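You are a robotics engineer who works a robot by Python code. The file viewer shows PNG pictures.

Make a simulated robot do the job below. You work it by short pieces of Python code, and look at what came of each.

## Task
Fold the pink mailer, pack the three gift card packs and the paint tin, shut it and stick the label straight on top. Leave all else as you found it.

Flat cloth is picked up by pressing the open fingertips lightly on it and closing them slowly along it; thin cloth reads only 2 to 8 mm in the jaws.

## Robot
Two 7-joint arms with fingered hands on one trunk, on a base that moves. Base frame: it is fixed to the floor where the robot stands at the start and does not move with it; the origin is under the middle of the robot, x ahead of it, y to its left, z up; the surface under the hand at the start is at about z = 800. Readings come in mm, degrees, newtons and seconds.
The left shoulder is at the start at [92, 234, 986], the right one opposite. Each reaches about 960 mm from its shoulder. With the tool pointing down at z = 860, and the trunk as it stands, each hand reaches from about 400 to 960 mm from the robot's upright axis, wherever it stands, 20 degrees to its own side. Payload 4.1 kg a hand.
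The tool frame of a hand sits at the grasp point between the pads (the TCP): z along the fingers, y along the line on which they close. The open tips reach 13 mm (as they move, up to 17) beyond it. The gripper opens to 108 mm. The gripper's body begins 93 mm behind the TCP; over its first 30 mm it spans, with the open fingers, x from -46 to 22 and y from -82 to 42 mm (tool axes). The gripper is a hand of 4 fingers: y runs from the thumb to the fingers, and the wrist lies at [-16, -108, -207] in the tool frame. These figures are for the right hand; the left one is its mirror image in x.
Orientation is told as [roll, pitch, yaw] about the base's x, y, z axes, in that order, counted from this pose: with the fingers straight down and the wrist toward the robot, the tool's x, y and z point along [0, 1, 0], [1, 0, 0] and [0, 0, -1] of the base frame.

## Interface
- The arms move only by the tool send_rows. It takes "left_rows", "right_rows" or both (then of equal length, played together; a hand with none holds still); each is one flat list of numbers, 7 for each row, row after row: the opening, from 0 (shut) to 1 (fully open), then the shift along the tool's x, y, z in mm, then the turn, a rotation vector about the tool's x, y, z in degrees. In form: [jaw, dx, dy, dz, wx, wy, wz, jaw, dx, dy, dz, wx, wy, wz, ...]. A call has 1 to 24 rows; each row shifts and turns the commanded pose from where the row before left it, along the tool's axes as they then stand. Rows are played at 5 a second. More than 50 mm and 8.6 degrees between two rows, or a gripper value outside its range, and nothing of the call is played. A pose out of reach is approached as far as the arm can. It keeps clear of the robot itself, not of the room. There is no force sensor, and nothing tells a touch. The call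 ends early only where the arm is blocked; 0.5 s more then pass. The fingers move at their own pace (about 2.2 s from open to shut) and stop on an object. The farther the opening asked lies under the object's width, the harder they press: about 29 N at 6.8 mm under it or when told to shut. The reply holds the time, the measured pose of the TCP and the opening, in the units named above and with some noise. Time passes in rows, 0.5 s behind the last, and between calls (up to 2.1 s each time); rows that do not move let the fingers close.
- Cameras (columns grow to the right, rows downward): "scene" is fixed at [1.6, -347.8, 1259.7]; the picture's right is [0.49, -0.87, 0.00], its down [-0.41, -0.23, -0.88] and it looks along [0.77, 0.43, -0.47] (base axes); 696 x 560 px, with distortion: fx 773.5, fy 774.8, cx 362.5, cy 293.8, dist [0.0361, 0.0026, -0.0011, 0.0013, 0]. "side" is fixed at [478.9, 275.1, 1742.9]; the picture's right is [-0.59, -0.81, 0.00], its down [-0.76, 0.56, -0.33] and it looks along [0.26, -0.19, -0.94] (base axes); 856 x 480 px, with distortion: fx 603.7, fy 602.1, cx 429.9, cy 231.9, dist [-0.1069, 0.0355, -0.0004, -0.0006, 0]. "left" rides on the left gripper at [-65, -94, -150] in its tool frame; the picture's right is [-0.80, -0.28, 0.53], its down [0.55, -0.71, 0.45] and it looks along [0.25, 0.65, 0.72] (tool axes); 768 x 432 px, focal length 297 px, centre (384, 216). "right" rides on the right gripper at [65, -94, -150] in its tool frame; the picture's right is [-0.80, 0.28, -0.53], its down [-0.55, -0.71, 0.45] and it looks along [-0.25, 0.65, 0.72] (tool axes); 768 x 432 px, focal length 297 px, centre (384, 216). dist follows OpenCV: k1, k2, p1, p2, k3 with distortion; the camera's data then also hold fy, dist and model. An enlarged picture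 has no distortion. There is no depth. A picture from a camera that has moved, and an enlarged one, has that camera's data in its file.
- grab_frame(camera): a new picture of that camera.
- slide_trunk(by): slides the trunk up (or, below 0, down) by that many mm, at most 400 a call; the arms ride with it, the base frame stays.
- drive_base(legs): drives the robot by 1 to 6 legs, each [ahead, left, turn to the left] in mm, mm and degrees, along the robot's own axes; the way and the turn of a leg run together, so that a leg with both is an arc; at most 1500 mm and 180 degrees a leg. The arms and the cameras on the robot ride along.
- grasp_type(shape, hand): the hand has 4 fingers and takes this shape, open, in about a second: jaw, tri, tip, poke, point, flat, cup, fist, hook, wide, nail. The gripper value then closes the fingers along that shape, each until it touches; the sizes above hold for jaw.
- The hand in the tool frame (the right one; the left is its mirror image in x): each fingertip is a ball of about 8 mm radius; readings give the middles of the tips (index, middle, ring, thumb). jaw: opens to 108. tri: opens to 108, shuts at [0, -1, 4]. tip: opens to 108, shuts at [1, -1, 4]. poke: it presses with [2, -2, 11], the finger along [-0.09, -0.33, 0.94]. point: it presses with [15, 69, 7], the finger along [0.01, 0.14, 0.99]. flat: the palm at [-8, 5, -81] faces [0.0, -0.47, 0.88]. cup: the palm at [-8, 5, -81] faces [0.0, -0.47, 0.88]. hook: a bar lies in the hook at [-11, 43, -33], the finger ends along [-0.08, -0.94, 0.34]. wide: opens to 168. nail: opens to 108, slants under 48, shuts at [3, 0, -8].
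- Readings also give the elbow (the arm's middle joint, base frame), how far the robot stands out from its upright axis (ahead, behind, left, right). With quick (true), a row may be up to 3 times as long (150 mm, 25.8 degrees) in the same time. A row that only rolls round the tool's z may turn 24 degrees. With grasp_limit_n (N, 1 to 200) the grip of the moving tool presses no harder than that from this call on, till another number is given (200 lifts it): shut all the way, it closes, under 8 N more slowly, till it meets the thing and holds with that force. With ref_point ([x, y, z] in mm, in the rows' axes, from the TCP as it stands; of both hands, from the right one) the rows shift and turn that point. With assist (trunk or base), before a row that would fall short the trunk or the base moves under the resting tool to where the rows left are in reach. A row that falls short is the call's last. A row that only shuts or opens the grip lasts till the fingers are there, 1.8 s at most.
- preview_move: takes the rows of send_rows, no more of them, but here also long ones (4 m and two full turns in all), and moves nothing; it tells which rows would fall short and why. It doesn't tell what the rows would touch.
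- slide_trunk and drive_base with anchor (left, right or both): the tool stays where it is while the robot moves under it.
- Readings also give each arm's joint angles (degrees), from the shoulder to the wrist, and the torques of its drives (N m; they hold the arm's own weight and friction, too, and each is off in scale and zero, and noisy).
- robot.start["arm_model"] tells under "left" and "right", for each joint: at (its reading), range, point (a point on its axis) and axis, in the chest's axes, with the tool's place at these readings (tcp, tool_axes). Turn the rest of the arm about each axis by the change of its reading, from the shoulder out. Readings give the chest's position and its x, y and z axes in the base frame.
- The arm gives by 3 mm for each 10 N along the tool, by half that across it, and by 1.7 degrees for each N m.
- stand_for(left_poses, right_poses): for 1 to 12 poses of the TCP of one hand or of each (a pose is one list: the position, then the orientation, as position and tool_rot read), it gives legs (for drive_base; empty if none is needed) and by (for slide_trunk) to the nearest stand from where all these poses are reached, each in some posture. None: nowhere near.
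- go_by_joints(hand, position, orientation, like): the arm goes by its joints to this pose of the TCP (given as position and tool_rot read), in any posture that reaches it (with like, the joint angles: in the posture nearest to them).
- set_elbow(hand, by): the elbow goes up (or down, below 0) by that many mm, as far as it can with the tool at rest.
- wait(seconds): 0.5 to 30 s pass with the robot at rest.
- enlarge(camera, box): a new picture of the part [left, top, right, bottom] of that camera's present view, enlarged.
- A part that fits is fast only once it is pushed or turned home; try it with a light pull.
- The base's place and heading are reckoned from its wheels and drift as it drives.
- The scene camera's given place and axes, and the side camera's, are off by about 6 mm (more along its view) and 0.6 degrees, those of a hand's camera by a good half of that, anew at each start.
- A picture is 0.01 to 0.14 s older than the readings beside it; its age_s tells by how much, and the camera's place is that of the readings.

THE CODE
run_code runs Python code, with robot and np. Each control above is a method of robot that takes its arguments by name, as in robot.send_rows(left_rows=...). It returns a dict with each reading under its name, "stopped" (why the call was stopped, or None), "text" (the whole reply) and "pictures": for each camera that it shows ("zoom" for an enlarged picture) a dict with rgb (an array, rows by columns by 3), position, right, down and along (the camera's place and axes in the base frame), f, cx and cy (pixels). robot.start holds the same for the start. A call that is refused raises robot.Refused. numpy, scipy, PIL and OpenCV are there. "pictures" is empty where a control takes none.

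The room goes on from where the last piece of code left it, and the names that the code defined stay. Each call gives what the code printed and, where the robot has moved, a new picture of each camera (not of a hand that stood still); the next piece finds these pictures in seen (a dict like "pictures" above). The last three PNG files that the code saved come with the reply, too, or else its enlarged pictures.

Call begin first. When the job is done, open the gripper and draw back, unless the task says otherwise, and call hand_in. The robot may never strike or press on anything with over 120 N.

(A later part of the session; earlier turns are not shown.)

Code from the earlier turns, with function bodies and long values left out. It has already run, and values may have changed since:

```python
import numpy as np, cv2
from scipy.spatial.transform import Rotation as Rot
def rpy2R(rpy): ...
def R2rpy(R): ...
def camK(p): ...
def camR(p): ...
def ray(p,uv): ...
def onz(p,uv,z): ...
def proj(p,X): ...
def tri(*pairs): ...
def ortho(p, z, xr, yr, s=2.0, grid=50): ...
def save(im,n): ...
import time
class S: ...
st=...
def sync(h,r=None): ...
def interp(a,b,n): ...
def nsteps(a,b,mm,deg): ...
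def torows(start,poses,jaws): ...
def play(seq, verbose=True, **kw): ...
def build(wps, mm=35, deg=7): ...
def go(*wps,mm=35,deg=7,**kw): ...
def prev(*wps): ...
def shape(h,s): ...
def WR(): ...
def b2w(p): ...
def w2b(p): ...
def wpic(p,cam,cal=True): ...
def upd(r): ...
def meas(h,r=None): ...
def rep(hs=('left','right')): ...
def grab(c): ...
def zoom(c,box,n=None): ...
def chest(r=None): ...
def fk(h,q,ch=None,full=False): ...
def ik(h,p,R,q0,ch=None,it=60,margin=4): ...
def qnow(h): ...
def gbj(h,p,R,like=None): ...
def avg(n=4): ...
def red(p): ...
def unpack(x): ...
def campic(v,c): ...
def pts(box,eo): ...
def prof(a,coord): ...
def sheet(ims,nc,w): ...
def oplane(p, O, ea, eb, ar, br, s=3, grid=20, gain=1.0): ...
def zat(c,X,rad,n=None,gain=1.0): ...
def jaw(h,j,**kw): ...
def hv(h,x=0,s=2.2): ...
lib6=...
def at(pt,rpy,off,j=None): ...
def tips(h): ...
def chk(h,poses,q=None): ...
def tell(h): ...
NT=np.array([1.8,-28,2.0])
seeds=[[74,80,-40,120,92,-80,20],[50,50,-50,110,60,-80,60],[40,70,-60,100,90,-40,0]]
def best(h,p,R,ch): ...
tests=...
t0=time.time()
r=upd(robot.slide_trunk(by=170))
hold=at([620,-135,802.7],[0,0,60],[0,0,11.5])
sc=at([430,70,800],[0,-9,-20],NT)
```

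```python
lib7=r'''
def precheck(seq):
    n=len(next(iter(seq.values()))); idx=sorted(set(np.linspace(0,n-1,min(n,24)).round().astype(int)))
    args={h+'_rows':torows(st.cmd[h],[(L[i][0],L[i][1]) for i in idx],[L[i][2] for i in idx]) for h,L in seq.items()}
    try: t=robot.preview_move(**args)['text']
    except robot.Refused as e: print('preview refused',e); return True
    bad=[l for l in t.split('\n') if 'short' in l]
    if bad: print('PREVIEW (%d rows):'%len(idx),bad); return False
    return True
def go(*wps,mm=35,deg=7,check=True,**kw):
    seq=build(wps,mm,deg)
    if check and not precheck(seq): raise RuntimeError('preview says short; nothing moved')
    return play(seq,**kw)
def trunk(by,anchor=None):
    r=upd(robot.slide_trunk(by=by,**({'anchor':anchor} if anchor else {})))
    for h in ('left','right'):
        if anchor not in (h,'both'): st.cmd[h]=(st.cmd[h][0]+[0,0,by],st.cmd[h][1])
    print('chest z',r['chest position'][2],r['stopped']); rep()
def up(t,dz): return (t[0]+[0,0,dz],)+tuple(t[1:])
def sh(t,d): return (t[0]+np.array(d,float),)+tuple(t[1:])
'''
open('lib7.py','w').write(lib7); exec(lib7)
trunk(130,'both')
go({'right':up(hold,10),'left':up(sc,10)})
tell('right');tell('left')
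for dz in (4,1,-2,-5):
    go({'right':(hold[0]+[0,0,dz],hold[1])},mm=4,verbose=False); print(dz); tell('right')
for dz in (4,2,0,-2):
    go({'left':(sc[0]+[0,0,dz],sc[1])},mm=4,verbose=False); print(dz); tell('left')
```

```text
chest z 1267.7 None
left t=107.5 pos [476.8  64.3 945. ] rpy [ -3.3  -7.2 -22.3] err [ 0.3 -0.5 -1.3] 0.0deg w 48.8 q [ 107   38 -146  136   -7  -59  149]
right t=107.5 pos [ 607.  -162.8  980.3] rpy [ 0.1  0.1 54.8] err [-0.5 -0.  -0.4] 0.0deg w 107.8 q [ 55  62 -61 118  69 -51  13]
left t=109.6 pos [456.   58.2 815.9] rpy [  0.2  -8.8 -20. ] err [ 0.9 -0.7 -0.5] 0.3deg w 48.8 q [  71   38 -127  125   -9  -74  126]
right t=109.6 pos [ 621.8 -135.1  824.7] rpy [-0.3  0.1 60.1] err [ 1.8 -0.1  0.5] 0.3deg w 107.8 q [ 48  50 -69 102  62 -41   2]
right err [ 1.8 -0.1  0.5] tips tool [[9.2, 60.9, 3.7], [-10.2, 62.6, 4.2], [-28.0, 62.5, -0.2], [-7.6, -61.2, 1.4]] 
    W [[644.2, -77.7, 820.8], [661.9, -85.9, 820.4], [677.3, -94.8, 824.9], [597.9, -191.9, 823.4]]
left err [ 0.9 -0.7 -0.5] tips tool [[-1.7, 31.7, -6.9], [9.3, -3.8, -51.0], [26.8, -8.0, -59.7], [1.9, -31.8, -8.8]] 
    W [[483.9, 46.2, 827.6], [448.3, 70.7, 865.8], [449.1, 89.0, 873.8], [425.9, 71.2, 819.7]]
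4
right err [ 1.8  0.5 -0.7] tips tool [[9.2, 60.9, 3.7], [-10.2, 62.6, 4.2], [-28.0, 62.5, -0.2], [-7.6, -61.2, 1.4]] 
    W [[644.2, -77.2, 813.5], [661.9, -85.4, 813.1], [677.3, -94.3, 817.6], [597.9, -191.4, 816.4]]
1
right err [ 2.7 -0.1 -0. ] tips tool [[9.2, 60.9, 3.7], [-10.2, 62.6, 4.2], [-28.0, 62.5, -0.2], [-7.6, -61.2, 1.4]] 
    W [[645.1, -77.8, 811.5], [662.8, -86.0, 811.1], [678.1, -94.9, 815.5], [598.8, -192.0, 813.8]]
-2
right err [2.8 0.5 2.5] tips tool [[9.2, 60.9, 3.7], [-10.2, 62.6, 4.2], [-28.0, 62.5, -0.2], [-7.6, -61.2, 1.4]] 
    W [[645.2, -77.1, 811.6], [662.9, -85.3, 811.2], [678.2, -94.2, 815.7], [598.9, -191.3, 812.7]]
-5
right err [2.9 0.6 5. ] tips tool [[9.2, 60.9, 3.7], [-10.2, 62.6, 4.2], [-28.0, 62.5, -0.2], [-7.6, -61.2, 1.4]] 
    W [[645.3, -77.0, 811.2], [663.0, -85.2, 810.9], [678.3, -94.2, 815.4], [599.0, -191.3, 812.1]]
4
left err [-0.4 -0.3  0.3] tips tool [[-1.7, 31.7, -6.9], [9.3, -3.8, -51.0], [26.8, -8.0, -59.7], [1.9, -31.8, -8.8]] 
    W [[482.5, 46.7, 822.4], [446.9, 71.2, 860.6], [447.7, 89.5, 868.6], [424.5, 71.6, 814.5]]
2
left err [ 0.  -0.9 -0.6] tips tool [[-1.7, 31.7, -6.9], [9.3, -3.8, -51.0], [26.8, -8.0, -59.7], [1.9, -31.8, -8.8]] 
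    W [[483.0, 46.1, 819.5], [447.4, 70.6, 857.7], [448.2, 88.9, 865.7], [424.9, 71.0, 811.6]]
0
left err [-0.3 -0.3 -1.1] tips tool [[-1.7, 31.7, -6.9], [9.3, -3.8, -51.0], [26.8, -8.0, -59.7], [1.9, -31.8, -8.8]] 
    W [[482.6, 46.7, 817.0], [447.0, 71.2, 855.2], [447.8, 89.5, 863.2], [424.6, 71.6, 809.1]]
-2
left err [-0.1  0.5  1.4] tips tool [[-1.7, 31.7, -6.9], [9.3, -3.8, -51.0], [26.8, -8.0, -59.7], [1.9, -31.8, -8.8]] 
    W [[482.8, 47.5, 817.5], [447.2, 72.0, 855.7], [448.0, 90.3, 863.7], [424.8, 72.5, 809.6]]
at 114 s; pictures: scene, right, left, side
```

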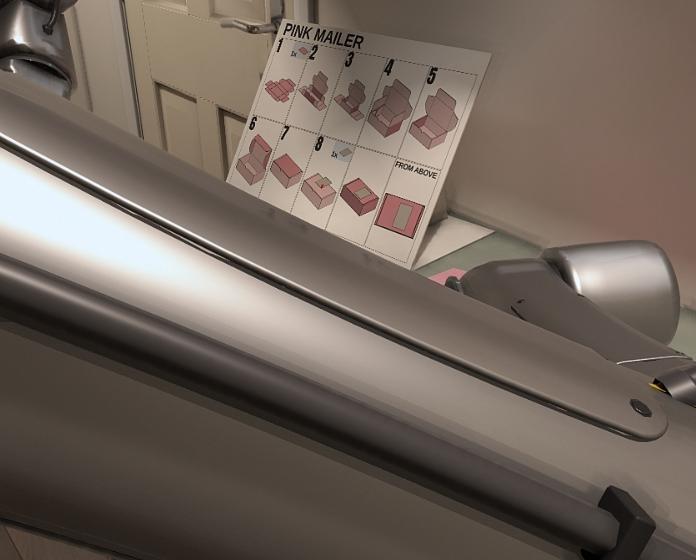

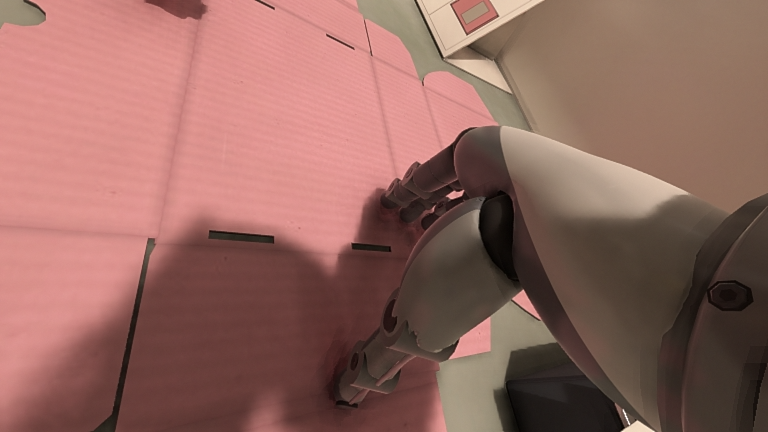

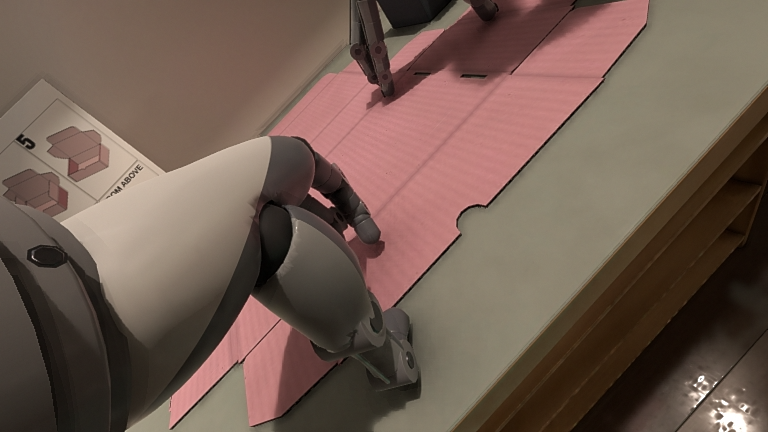

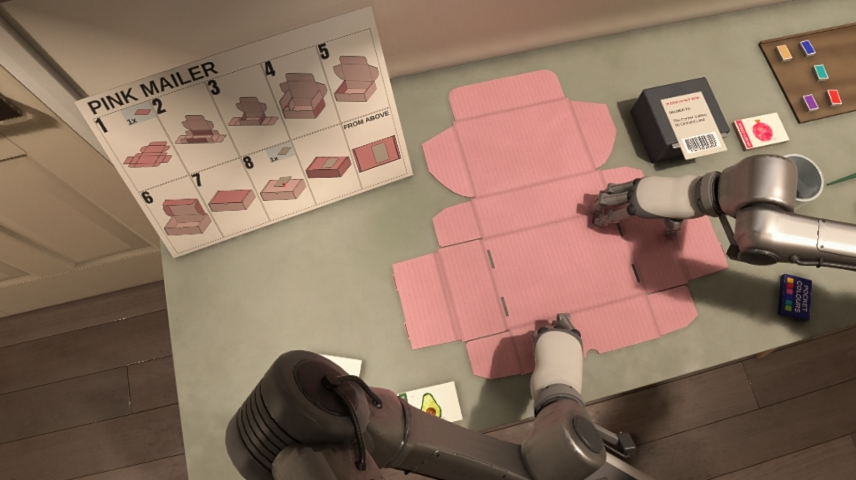

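```python
Rs=sc[1]; HX=511.1; HZ=801.5
go({'left':at([438,70,799],Rs,NT)},mm=3); 
go({'left':at([441,70,799],Rs,NT)},mm=2); tell('left')
save(grab('left')['rgb'],'a.png')
def arcp(th,r,off=0,y=70):
    t=np.radians(th); return np.array([HX-r*np.cos(t)-off*np.sin(t),y,HZ+r*np.sin(t)-off*np.cos(t)])
go(*[{'left':at(arcp(th,69.5,1.5),Rs,NT)} for th in (2,4,7,10,14,18,22,26,30)]); tell('left')
```

```text
left t=115.2 pos [463.1  58.7 804.5] rpy [  0.2  -8.9 -19.8] err [ 0.1 -0.2 -0.9] 0.3deg w 48.8 q [  70   38 -127  122  -10  -72  125]
left t=116.1 pos [465.4  59.3 805.5] rpy [  0.2  -8.9 -19.8] err [-0.7  0.4  0.1] 0.3deg w 48.8 q [  70   38 -126  122  -10  -71  125]
left err [-0.7  0.4  0.1] tips tool [[-1.7, 31.7, -6.9], [9.3, -3.8, -51.0], [26.8, -8.0, -59.7], [1.8, -32.8, -8.5]] 
    W [[493.3, 47.5, 817.2], [457.5, 71.9, 855.3], [458.2, 90.2, 863.3], [434.3, 72.4, 808.8]]
left t=119.2 pos [475.5  57.2 841.8] rpy [  0.2  -9.  -19.9] err [ 0.3 -1.7  0.5] 0.2deg w 48.7 q [  74   40 -125  126   -6  -72  124]
left err [ 0.3 -1.7  0.5] tips tool [[-1.7, 31.7, -6.9], [9.3, -3.8, -51.0], [26.8, -8.0, -59.7], [1.5, -32.7, -8.9]] 
    W [[503.4, 45.3, 853.6], [467.6, 69.8, 891.6], [468.4, 88.1, 899.6], [444.4, 70.1, 845.5]]
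at 119 s; pictures: scene, left, side, a.png
```

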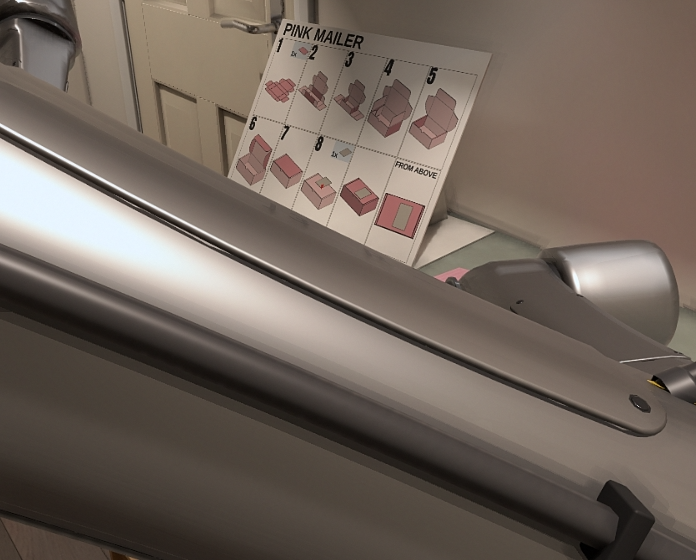

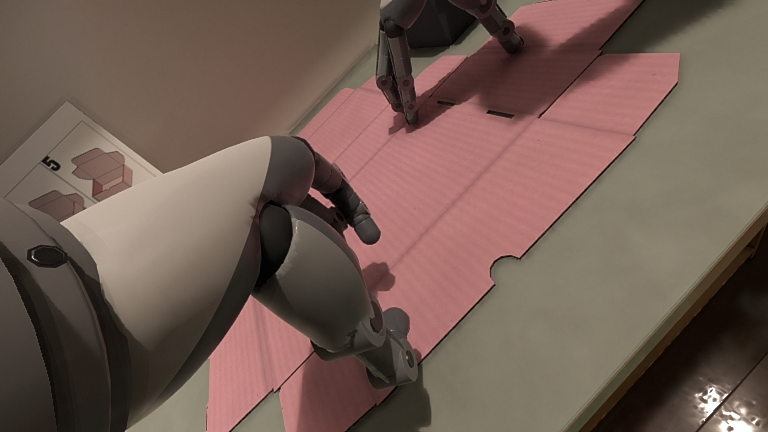

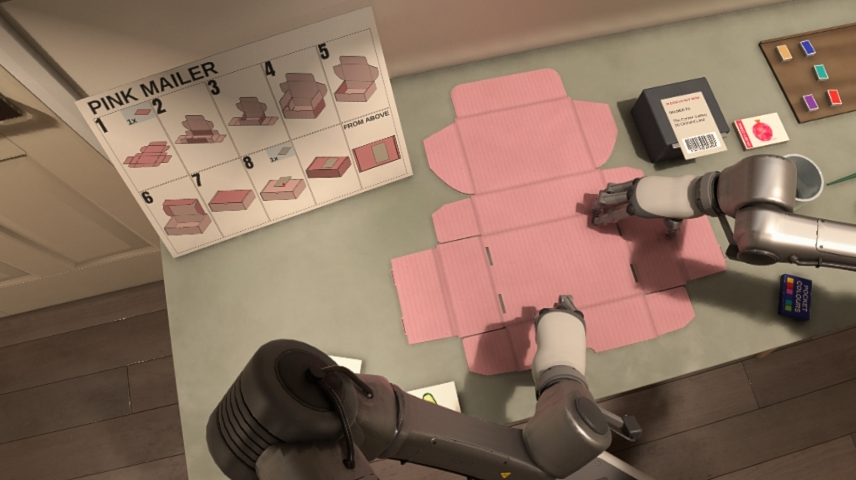

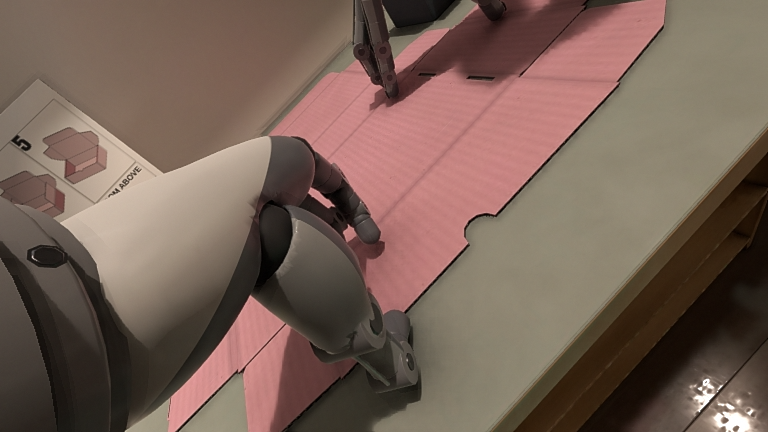

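```python
lib8=r'''
from scipy.optimize import least_squares
from scipy.ndimage import map_coordinates, gaussian_filter
def _mir(P): return [(u,-v) for u,v in P]
def _sym(P): return P+_mir(P)[::-1]
PAN={'floor':(None,None,_sym([(-76.5,118.2),(76.5,118.2)])),
 'F':('floor',((-76.5,0),(-1,0)),_sym([(-138.3,0),(-141,7.5),(-149.1,11),(-149.1,115),(-76.5,115)])),
 'B':('floor',((76.5,0),(1,0)),_sym([(76.5,115),(149.7,115)])),
 'lid':('B',((149.7,0),(1,0)),_sym([(149.7,107),(299.5,107)])),
 'tuck':('lid',((299.5,0),(1,0)),_sym([(299.5,102.7),(346,102.7),(357,100),(364,93),(367,82)]))}
for s_,sg in (('L',1),('R',-1)):
    m=(lambda P:P) if sg==1 else _mir
    PAN['eF'+s_]=('F',((0,115*sg),(0,sg)),m([(-79.5,115),(-79.5,183.5),(-83.5,187.5),(-131,187.5),(-144,162),(-146.5,115)]))
    PAN['eB'+s_]=('B',((0,115*sg),(0,sg)),m([(79.5,115),(79.5,183.5),(83.5,187.5),(131,187.5),(144,162),(146.5,115)]))
    PAN['o'+s_]=('floor',((0,118.2*sg),(0,sg)),m([(-77.7,118.2),(-77.7,191.3),(77.7,191.3),(77.7,118.2)]))
    PAN['r'+s_]=('o'+s_,((0,191.3*sg),(0,sg)),m([(-73.8,191.3),(-73.6,198.6),(73.6,198.6),(73.8,191.3)]))
    PAN['i'+s_]=('r'+s_,((0,198.6*sg),(0,sg)),m([(-73.6,198.6),(-70.8,269.4),(-55,269.4),(-53,272.3),(-28,272.3),(-26,269.4),(26,269.4),(28,272.3),(53,272.3),(55,269.4),(70.8,269.4),(73.6,198.6)]))
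    PAN['d'+s_]=('lid',((0,107*sg),(0,sg)),m([(152,107),(153.5,120),(161,134),(181,153),(214,171),(271,171),(293,107)]))
if not hasattr(st,'box'): st.box={'x':587.6,'y':-2.2,'yaw':0.,'z':801.4,'pitch':0.,'roll':0.,**{k:0. for k in PAN if k!='floor'}}
def boxT(b=None):
    b=b or st.box; T={}
    T['floor']=(Rot.from_euler('xyz',[b['roll'],b['pitch'],b['yaw']],degrees=True).as_matrix(),np.array([b['x'],b['y'],b['z']]))
    for k,(par,hg,_) in PAN.items():
        if par is None: continue
        R,t=T[par];o=np.array([*hg[0],0.]);d=np.array([*hg[1],0.]);ax=np.cross(d,[0,0,1.])
        Q=Rot.from_rotvec(ax*np.radians(b[k])).as_matrix(); T[k]=(R@Q,t+R@(o-Q@o))
    return T
def bp(k,u,v,w=0,b=None,**kw):
    R,t=boxT({**(b or st.box),**kw})[k]; return R@np.array([u,v,w],float)+t
def polys(b=None,w=0):
    T=boxT(b); return {k:np.c_[np.array(P),np.full(len(P),w)]@T[k][0].T+T[k][1] for k,(_,_,P) in PAN.items()}
def overlay(p,b=None,sc=1,gain=1.0,only=None):
    im=p['rgb'].copy()
    if gain!=1: im=(255*(im/255.)**(1/gain)).astype('u1')
    if sc!=1: im=cv2.resize(im,None,fx=sc,fy=sc,interpolation=cv2.INTER_CUBIC)
    for k,P in polys(b).items():
        if only and k not in only: continue
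        Q=np.vstack([P,P[:1]])
        for a,c in zip(Q[:-1],Q[1:]):
            n=max(2,int(np.linalg.norm(a-c)/4));L=np.linspace(a,c,n)
            L=L[(L-p['position'])@p['along']>20]
            if len(L)==0: continue
            for u,v in (proj(p,L)+0.5)*sc-0.5:
                if 0<=u<im.shape[1] and 0<=v<im.shape[0]: cv2.circle(im,(int(round(u*8)),int(round(v*8))),6,(0,255,255),-1,cv2.LINE_AA,3)
    return im
def _samples():
    out=[]
    for k,(par,hg,P) in PAN.items():
        P=np.array(P,float);Q=np.vstack([P,P[:1]]);area=np.sum(Q[:-1,0]*Q[1:,1]-Q[1:,0]*Q[:-1,1])
        for a,c in zip(Q[:-1],Q[1:]):
            L=np.linalg.norm(c-a)
            if L<14: continue
            t=(c-a)/L;n=np.array([t[1],-t[0]])*np.sign(area)
            for s in np.linspace(4,L-4,max(2,int(L/7))): out.append((k,a+t*s,t,n))
    return out
SMP=_samples(); SK=np.array([s[0] for s in SMP]); SP=np.array([[*s[1],0] for s in SMP]); STn=np.array([[*s[2],0] for s in SMP]); SN=np.array([[*s[3],0] for s in SMP])
def _w(b,cam):
    T=boxT(b);P=np.zeros_like(SP);Tn=P.copy();N=P.copy()
    for k,(R,t) in T.items():
        m=SK==k;c=R@SP[m].mean(0)+t;sgn=np.sign(R[:,2]@(cam-c))
        P[m]=(SP[m]+[0,0,1.35*sgn])@R.T+t;Tn[m]=STn[m]@R.T;N[m]=SN[m]@R.T
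    return P,Tn,N
def hidden(P,cam,b):
    T=boxT(b);hid=np.zeros(len(P),bool)
    for k,(R,t) in T.items():
        c=R.T@(cam-t);Q=(P-t)@R;den=Q[:,2]-c[2];s=-c[2]/np.where(np.abs(den)<1e-9,1e-9,den)
        X=c+s[:,None]*(Q-c);ok=(s>0)&(s<1)&(np.abs(Q[:,2])>3)
        poly=np.array(PAN[k][2],'f4')
        for i in np.where(ok&~hid)[0]:
            if cv2.pointPolygonTest(poly,(float(X[i,0]),float(X[i,1])),False)>0: hid[i]=True
    return hid
def fit(pics,keys,rads=(14,8,4,3),panels=None,b=None,quiet=False):
    b=dict(b or st.box); RD=[]
    for p in pics:
        a=p['rgb'].astype(float);RD.append((gaussian_filter((a[...,0]-a[...,1])/(a[...,0]+25),0.6),gaussian_filter((a[...,2]-0.9*a[...,1]),1.0)))
    for rad in rads:
        obs=[]
        for p,(rn,bl) in zip(pics,RD):
            P,Tn,N=_w(b,p['position']);H,W=rn.shape
            ok=((P-p['position'])@p['along']>30)&~hidden(P,p['position'],b)
            if panels: ok&=np.isin(SK,panels)
            a=proj(p,P);tt=proj(p,P+Tn)-a;nn=proj(p,P+N)-a
            n=np.c_[tt[:,1],-tt[:,0]];n/=np.linalg.norm(n,axis=1)[:,None]+1e-9;n*=np.sign((n*nn).sum(1))[:,None]
            s=np.arange(-rad-2.5,rad+2.51,0.25);ids=[];tg=[]
            for i in np.where(ok)[0]:
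                L=a[i]+s[:,None]*n[i]
                if L.min()<2 or L[:,0].max()>W-3 or L[:,1].max()>H-3: continue
                f=map_coordinates(rn,[L[:,1],L[:,0]],order=1);g=-np.gradient(f);j=np.argmax(g[10:-10])+10
                if f[j-10]<0.2 or f[j+10]>0.13: continue
                mid=(f[j-10]+f[j+10])/2;w=f[j-10:j+11];jj=np.argmax(w<mid)
                ids.append(i);tg.append(a[i]+(s[j-10+jj-1]+0.25*(w[jj-1]-mid)/(w[jj-1]-w[jj]))*n[i])
            obs.append((np.array(ids,int),np.array(tg).reshape(-1,2),n[ids]))
        x0=np.array([b[k] for k in keys])
        def res(x):
            bb={**b,**dict(zip(keys,x))};out=[(x-x0)/30]
            for p,(ids,tg,n) in zip(pics,obs):
                if len(ids): out.append(((proj(p,_w(bb,p['position'])[0][ids])-tg)*n).sum(1))
            return np.concatenate(out)
        sol=least_squares(res,x0,loss='cauchy',f_scale=max(0.6,rad/4),max_nfev=15); b.update({k:float(v) for k,v in zip(keys,sol.x)})
    if not quiet:
        ids=np.concatenate([o[0] for o in obs]);r=np.abs(sol.fun[len(keys):])
        print('fit',{k:round(b[k],1) for k in keys},'n',len(r),'med %.2f'%np.median(r),{k:int(((SK[ids]==k)&(r<1.5)).sum()) for k in keys if k in PAN})
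    st.box=b; return b
def sidez(n=None): return zoom('side',[380,55,740,390],n)
'''
open('lib8.py','w').write(lib8); exec(lib8)
zs=sidez(); fit([zs,grab('left')],['x','y','yaw','F'])
save(overlay(zs),'a.png')
```

```text
fit {'x': 590.6, 'y': -0.2, 'yaw': -1.3, 'F': -2.7} n 369 med 0.48 {'F': 42}
at 119 s; pictures: a.png
```

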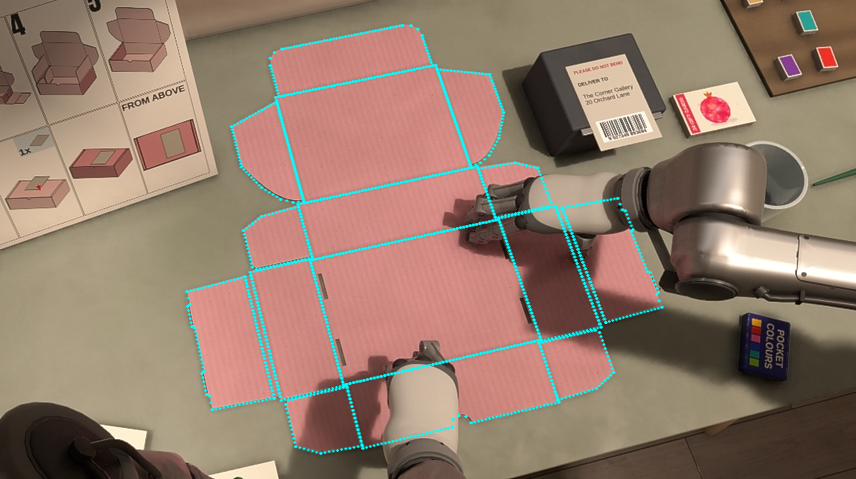

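```python
st.box['F']=0
go({'right':up(hold,25),'left':at([425,30,830],Rs,NT)})
hold=at([628,-25,802.7],[0,-1,78],[0,0,11.5])
go({'right':up(hold,25)},{'right':up(hold,3),'mm':8},{'right':up(hold,-7),'mm':4})
e=bp('F',-149.1,32); print(e)
go({'left':at([e[0]-8,e[1],803],Rs,NT)},{'left':at([e[0]-6,e[1],799],Rs,NT),'mm':3})
for d in (-3,0,3,5):
    go({'left':at([e[0]+d,e[1],799],Rs,NT)},mm=2,verbose=False); tell('left')
z=zat('left',e,45,'a.png',1.3)
fit([sidez()],['x','y','yaw'])
```

```text
left t=120.1 pos [450.8  16.1 835.5] rpy [  0.2  -9.  -19.9] err [ 0.7 -2.8 -0.9] 0.2deg w 48.7 q [  73   33 -124  126   -4  -79  124]
right t=120.1 pos [ 622.  -136.2  839.7] rpy [-0.3  0.2 60. ] err [ 2.  -1.2  0.5] 0.4deg w 107.5 q [ 48  51 -68 103  62 -42   2]
right t=122.6 pos [631.5 -24.9 811.8] rpy [-0.4 -1.6 77.9] err [3.6 0.3 4.6] 0.7deg w 107.1 q [ 55  36 -72  90  77 -42 -21]
[442.2  35.1 801.4]
left t=123.7 pos [460.8  22.3 804.7] rpy [  0.2  -8.9 -19.9] err [-0.4 -1.7 -0.7] 0.3deg w 48.8 q [  70   33 -125  121   -6  -74  125]
left err [ 0.3 -1.7 -0.7] tips tool [[-1.7, 31.7, -6.9], [9.3, -3.8, -51.0], [26.8, -8.0, -59.7], [1.5, -32.7, -8.9]] 
    W [[492.5, 10.4, 816.5], [456.7, 34.9, 854.5], [457.4, 53.2, 862.5], [433.4, 35.2, 808.4]]
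left err [-1.1 -1.9 -0.2] tips tool [[-1.7, 31.7, -6.9], [9.3, -3.8, -51.0], [26.8, -8.0, -59.7], [1.7, -33.2, -8.4]] 
    W [[494.1, 10.2, 816.9], [458.4, 34.6, 855.1], [459.2, 52.9, 863.1], [434.7, 35.2, 808.4]]
left err [-2.  -2.3  0.3] tips tool [[-1.7, 31.7, -6.9], [9.3, -3.8, -51.0], [26.8, -8.0, -59.7], [2.0, -33.6, -7.2]] 
    W [[496.2, 9.8, 817.4], [460.6, 34.3, 855.5], [461.4, 52.7, 863.5], [436.7, 35.3, 807.7]]
left err [-2.3 -1.4  0. ] tips tool [[-1.7, 31.7, -6.9], [9.3, -3.8, -51.0], [26.8, -8.0, -59.7], [1.7, -33.6, -9.6]] 
    W [[497.9, 10.8, 817.0], [462.3, 35.1, 855.3], [463.1, 53.4, 863.3], [437.9, 35.9, 809.9]]
fit {'x': 591.6, 'y': 0.8, 'yaw': -1.6} n 239 med 0.60 {}
at 127 s; pictures: scene, right, left, side, a.png
```

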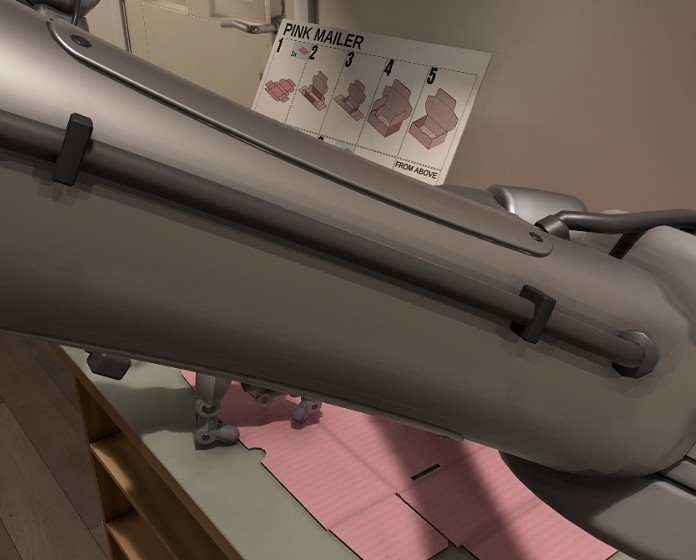

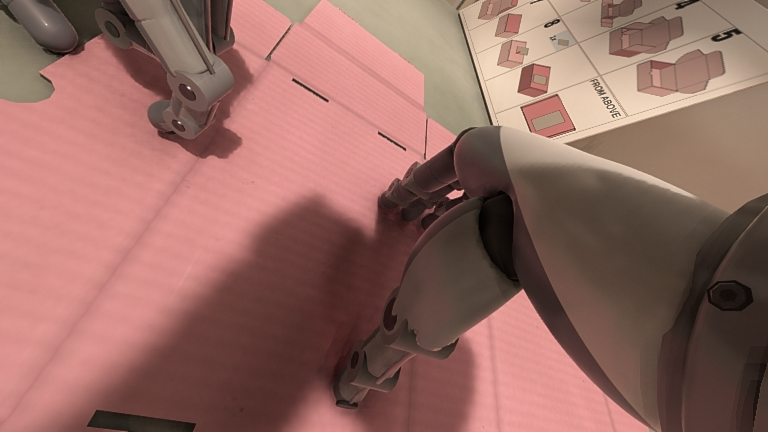

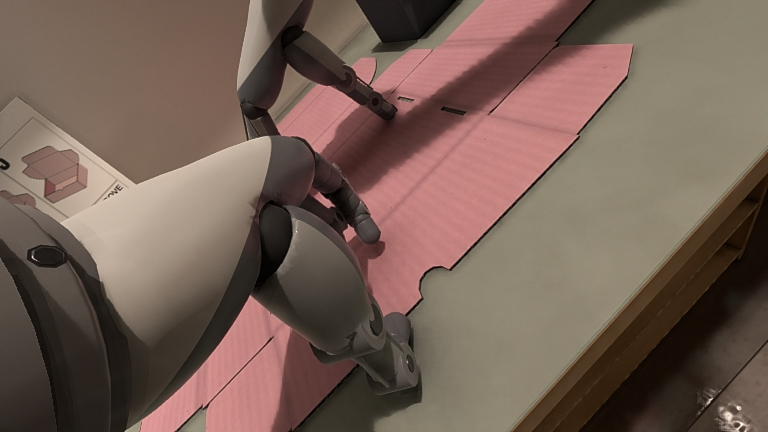

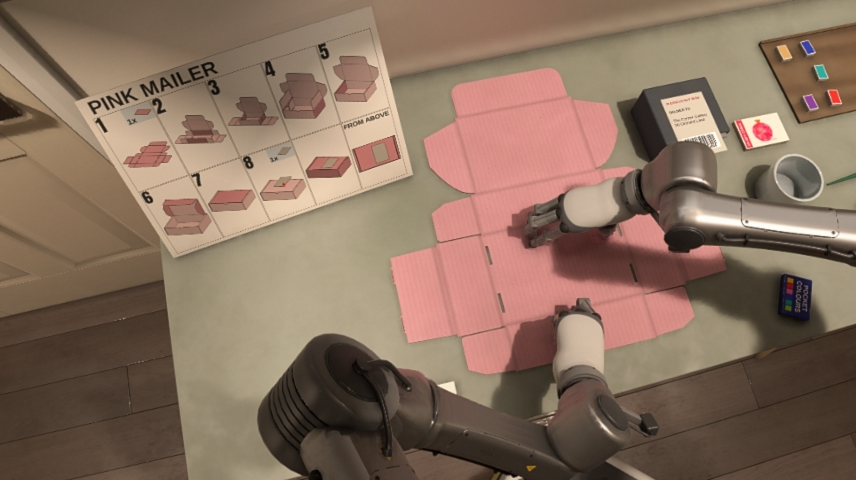

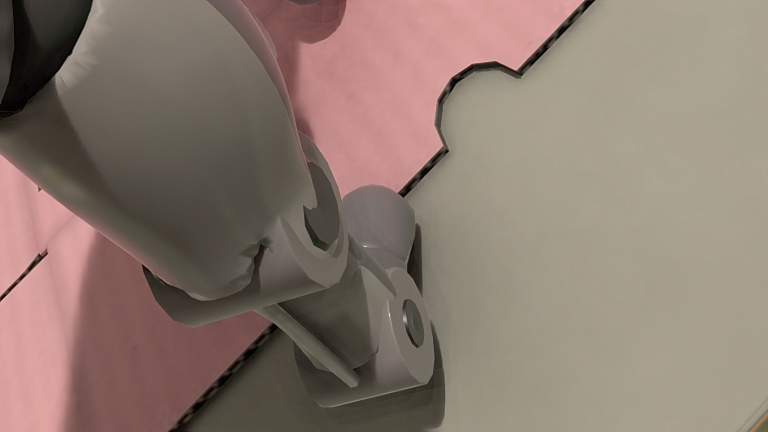

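```python
ims=[]
def arcF(th,r,off,v): return bp('F',-76.5-r,v,-off,F=th)
for th in (2.5,5,9,14):
    go({'left':at(arcF(th,67.6,1.5,32),Rs,NT)},mm=2,verbose=False); tell('left')
    ims.append(zat('right',arcF(th,73,0,25),40)['rgb'])
    fit([grab('left'),sidez()],['x','y','yaw','F'])
save(sheet(ims,2,500),'a.png')
```

```text
left err [ 0.1  0.5 -2.8] tips tool [[-1.7, 31.7, -6.9], [9.3, -3.8, -51.0], [26.8, -8.0, -59.7], [2.0, -33.0, -9.0]] 
    W [[501.6, 14.4, 818.0], [465.9, 38.6, 856.3], [466.6, 56.9, 864.3], [442.3, 39.5, 810.3]]
fit {'x': 595.0, 'y': 1.5, 'yaw': -2.5, 'F': -0.1} n 350 med 0.65 {'F': 40}
left err [ 1.3 -1.  -0.5] tips tool [[-1.7, 31.7, -6.9], [9.3, -3.8, -51.0], [26.8, -8.0, -59.7], [0.6, -28.8, -9.4]] 
    W [[506.8, 15.8, 823.4], [471.1, 40.2, 861.5], [471.8, 58.5, 869.5], [451.0, 38.3, 816.5]]
fit {'x': 598.2, 'y': 1.9, 'yaw': -3.4, 'F': -2.6} n 347 med 0.50 {'F': 36}
left err [1.8 0.3 0.7] tips tool [[-1.7, 31.7, -6.9], [9.3, -3.8, -51.0], [26.8, -8.0, -59.7], [2.2, -31.7, -8.9]] 
    W [[511.6, 19.6, 829.2], [475.9, 44.1, 867.3], [476.7, 62.4, 875.3], [453.7, 44.7, 821.4]]
fit {'x': 598.5, 'y': 2.6, 'yaw': -3.4, 'F': -1.0} n 342 med 0.51 {'F': 35}
left err [ 1.3 -1.2 -1.2] tips tool [[-1.7, 31.7, -6.9], [9.3, -3.8, -51.0], [26.8, -8.0, -59.7], [2.2, -31.7, -8.9]] 
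    W [[512.4, 18.7, 833.2], [476.7, 43.2, 871.3], [477.5, 61.5, 879.3], [454.5, 43.8, 825.4]]
fit {'x': 598.6, 'y': 2.0, 'yaw': -3.2, 'F': 0.9} n 341 med 0.72 {'F': 33}
at 131 s; pictures: scene, right, left, side, a.png
```

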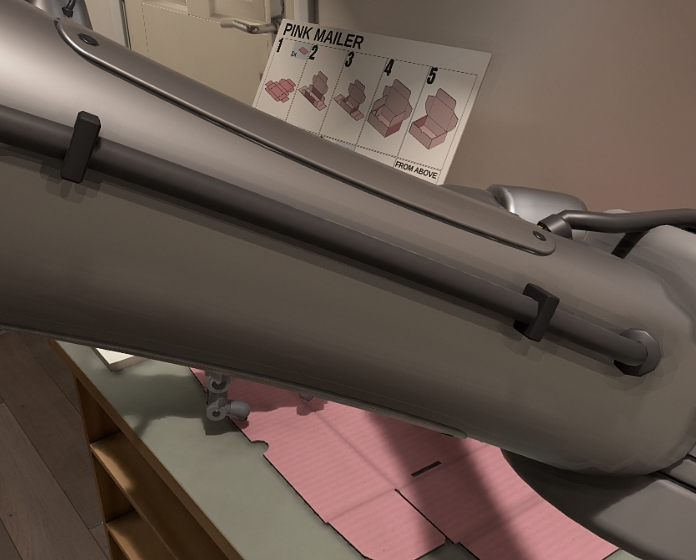

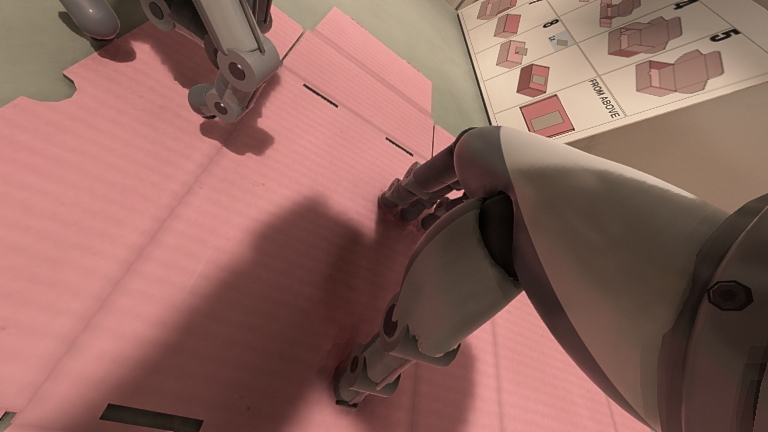

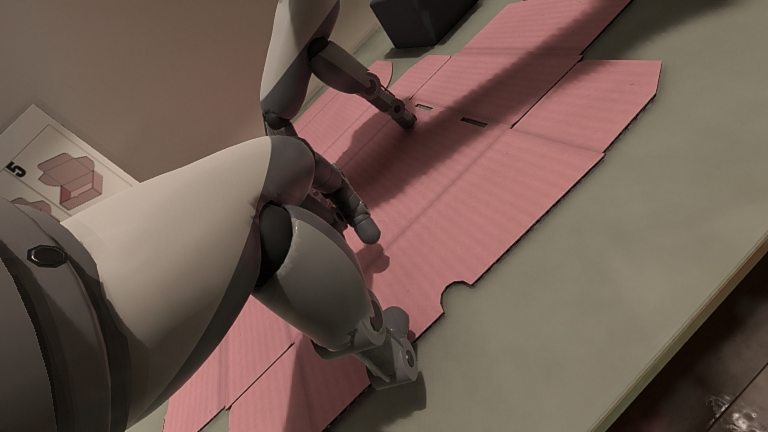

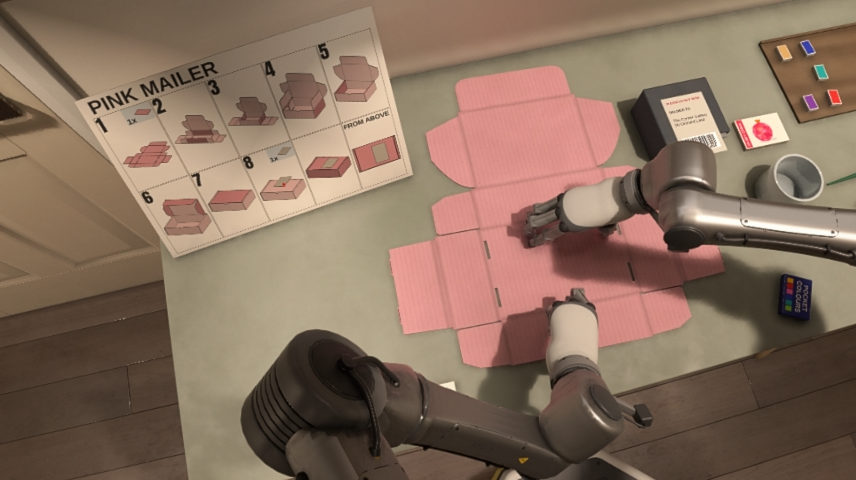

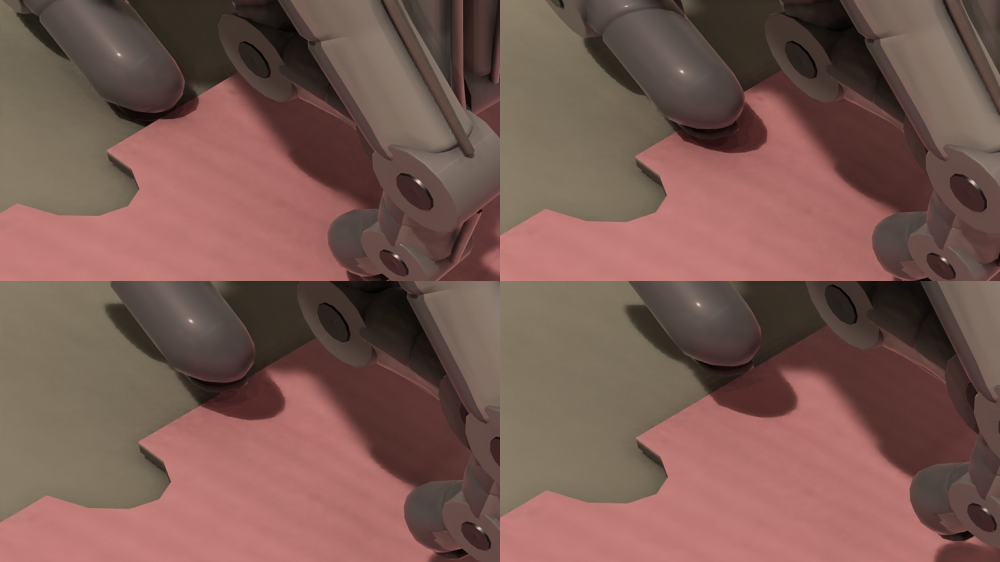

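```python
st.box['F']=0
go({'left':up(st.cmd['left'],40),'right':up(st.cmd['right'],40)})
shape('left','jaw')
go({'left':([470,400,930],rpy2R([0,0,-10])),'right':([500,-420,960],rpy2R([0,0,15]))})
fit([sidez()],['x','y','yaw'])
pl_=grab('left'); pr_=grab('right')
za=zoom('side',[280,335,480,445]); zt=zoom('side',[720,90,856,335])
zl=zat('left',[428,262,810],70)
save(np.hstack([ortho(za,814,(380,480),(200,320),4,20),ortho(zl,814,(380,480),(200,320),4,20)]),'a.png')
save(zl['rgb'],'b.png')
```

```text
left t=132.0 pos [485.2  31.5 861.1] rpy [  0.1  -8.8 -19.9] err [ 2.  -0.4 -1.6] 0.3deg w 47.6 q [  77   38 -123  126   -1  -73  123]
right t=132.0 pos [629.2 -25.1 847.2] rpy [-0.2 -1.1 78. ] err [1.3 0.1 0. ] 0.2deg w 107.4 q [ 57  38 -71  94  77 -44 -17]
left jaw [[-8.1, 60.9, 4.8], [10.3, 58.1, 5.4], [27.5, 55.0, 1.8], [7.0, -59.3, 1.9]]
left t=136.6 pos [469.2 397.5 929.8] rpy [ -0.1   0.1 -10. ] err [-0.8 -2.5 -0.2] 0.1deg w 105.1 q [  74   97 -124  129   -1  -28   99]
right t=136.6 pos [ 502.4 -422.1  960.2] rpy [ 0.  -0.2 15.1] err [ 2.4 -2.1  0.2] 0.2deg w 108.3 q [ 14  95 -44 129  42 -33  52]
fit {'x': 598.2, 'y': 1.8, 'yaw': -3.2} n 259 med 0.56 {}
at 137 s; pictures: scene, right, left, side, a.png, b.png
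```

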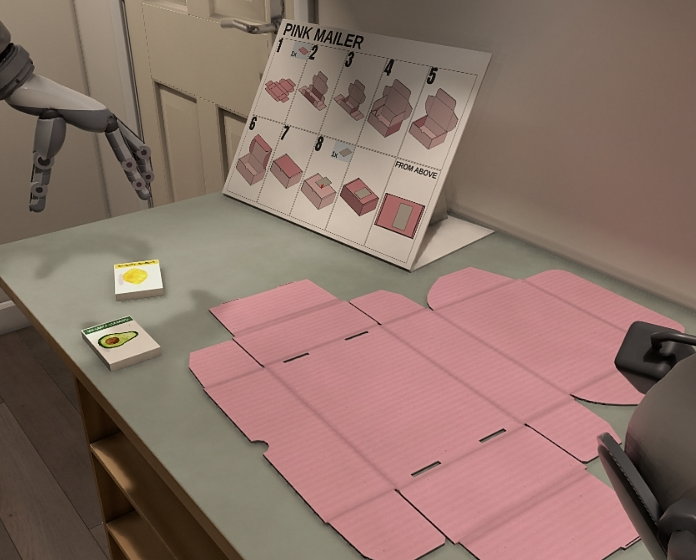

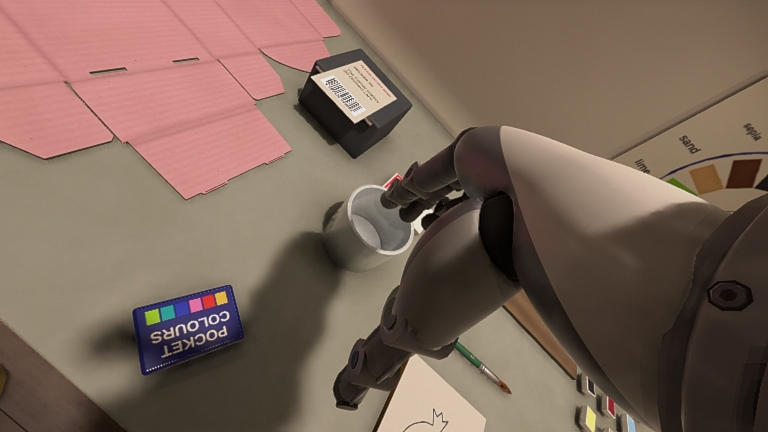

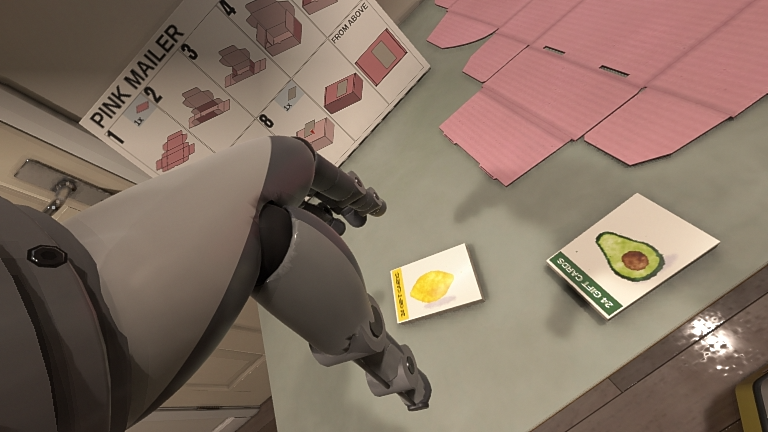

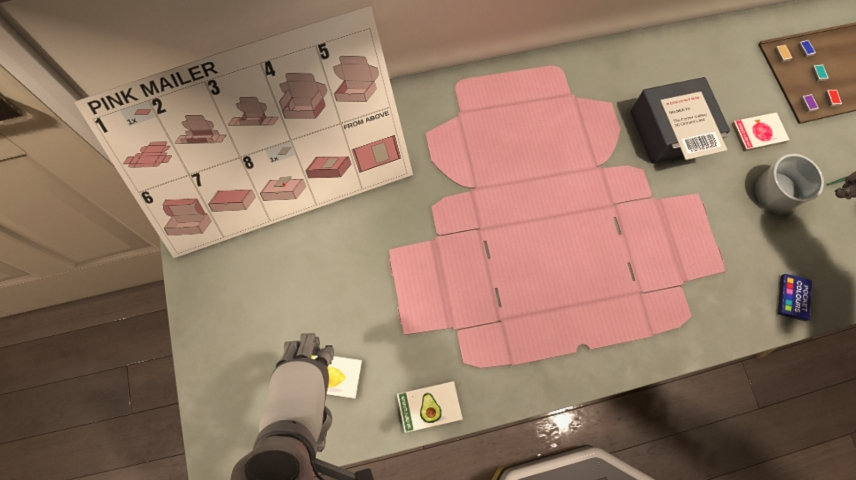

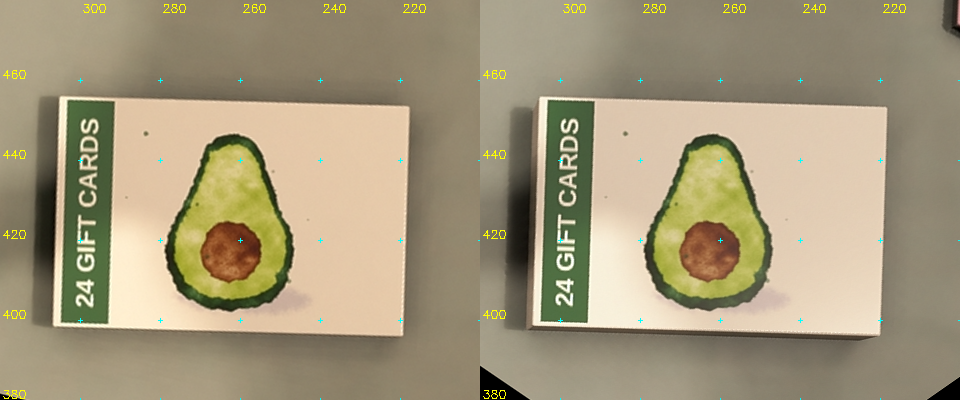

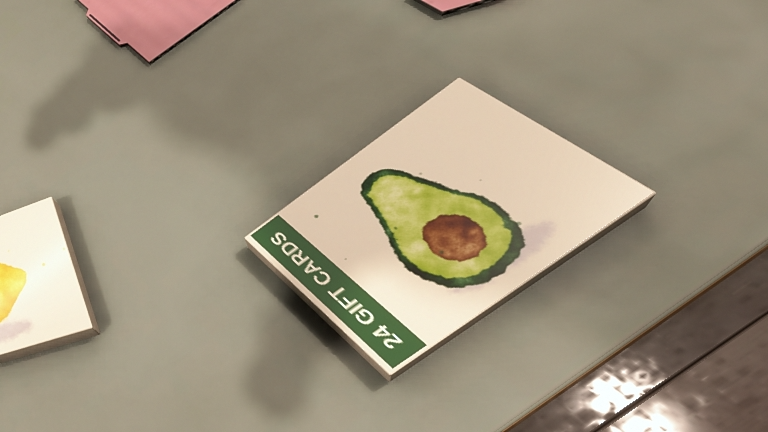

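```python
shape('left','tri'); jaw('left',0.8); upd(robot.wait(seconds=0.5)); tell('left')
g=at([426,262.5,814.5],[0,0,-1.6],[1,0,0])
go({'left':up(g,60)},{'left':up(g,10),'mm':20},{'left':g,'mm':5}); tell('left')
jaw('left',0.3,grasp_limit_n=10); upd(robot.wait(seconds=0.5)); tell('left')
go({'left':up(g,40)},mm=10); tell('left')
```

```text
left tri [[-8.5, 57.2, 4.7], [10.6, 61.6, 4.1], [26.6, -7.8, -57.1], [7.2, -60.4, 2.9]]
left t=138.9 pos [469.5 397.3 929.6] rpy [ -0.1   0.1 -10. ] err [-0.5 -2.7 -0.4] 0.1deg w 85.5 q [  74   97 -124  129   -1  -28   99]
left err [-0.4 -2.6 -0.4] tips tool [[-10.2, 50.5, 4.3], [10.0, 50.7, 4.4], [26.5, -8.6, -59.3], [6.4, -51.0, 3.4]] 
    W [[517.5, 378.6, 925.2], [521.2, 398.4, 925.1], [465.8, 425.1, 988.9], [420.4, 412.5, 926.3]]
left t=141.7 pos [425.6 260.4 813.5] rpy [-0.1  0.1 -1.6] err [-0.4 -1.1 -1. ] 0.1deg w 85.5 q [  59   68 -122  132  -11  -64  122]
left err [-0.4 -1.1 -1. ] tips tool [[-10.2, 50.5, 4.3], [10.0, 50.7, 4.4], [26.5, -8.6, -59.3], [6.4, -51.0, 3.4]] 
    W [[475.7, 248.8, 809.1], [476.5, 269.0, 809.0], [417.8, 287.2, 872.8], [374.8, 268.2, 810.2]]
left t=143.2 pos [425.9 260.2 813.7] rpy [-0.1  0.1 -1.6] err [-0.1 -1.3 -0.8] 0.1deg w 53.7 q [  59   68 -122  132  -11  -64  122]
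left err [-0.  -1.3 -0.8] tips tool [[-7.9, 33.8, 4.5], [9.4, 34.7, 3.9], [26.9, -7.6, -69.5], [3.1, -35.9, 2.9]] 
    W [[459.5, 251.4, 809.2], [460.9, 268.7, 809.7], [419.2, 287.5, 883.2], [390.1, 264.3, 810.9]]
left t=145.0 pos [425.8 259.5 853.7] rpy [-0.1  0.  -1.6] err [-0.2 -2.  -0.8] 0.1deg w 53.6 q [  62   72 -121  138   -8  -65  118]
left err [-0.2 -2.  -0.8] tips tool [[-7.9, 33.8, 4.5], [9.8, 34.4, 3.5], [27.3, -4.9, -71.1], [3.1, -35.9, 2.9]] 
    W [[459.4, 250.7, 849.2], [460.5, 268.4, 850.2], [421.7, 287.1, 924.8], [390.0, 263.6, 850.8]]
at 145 s; pictures: scene, left, side
```

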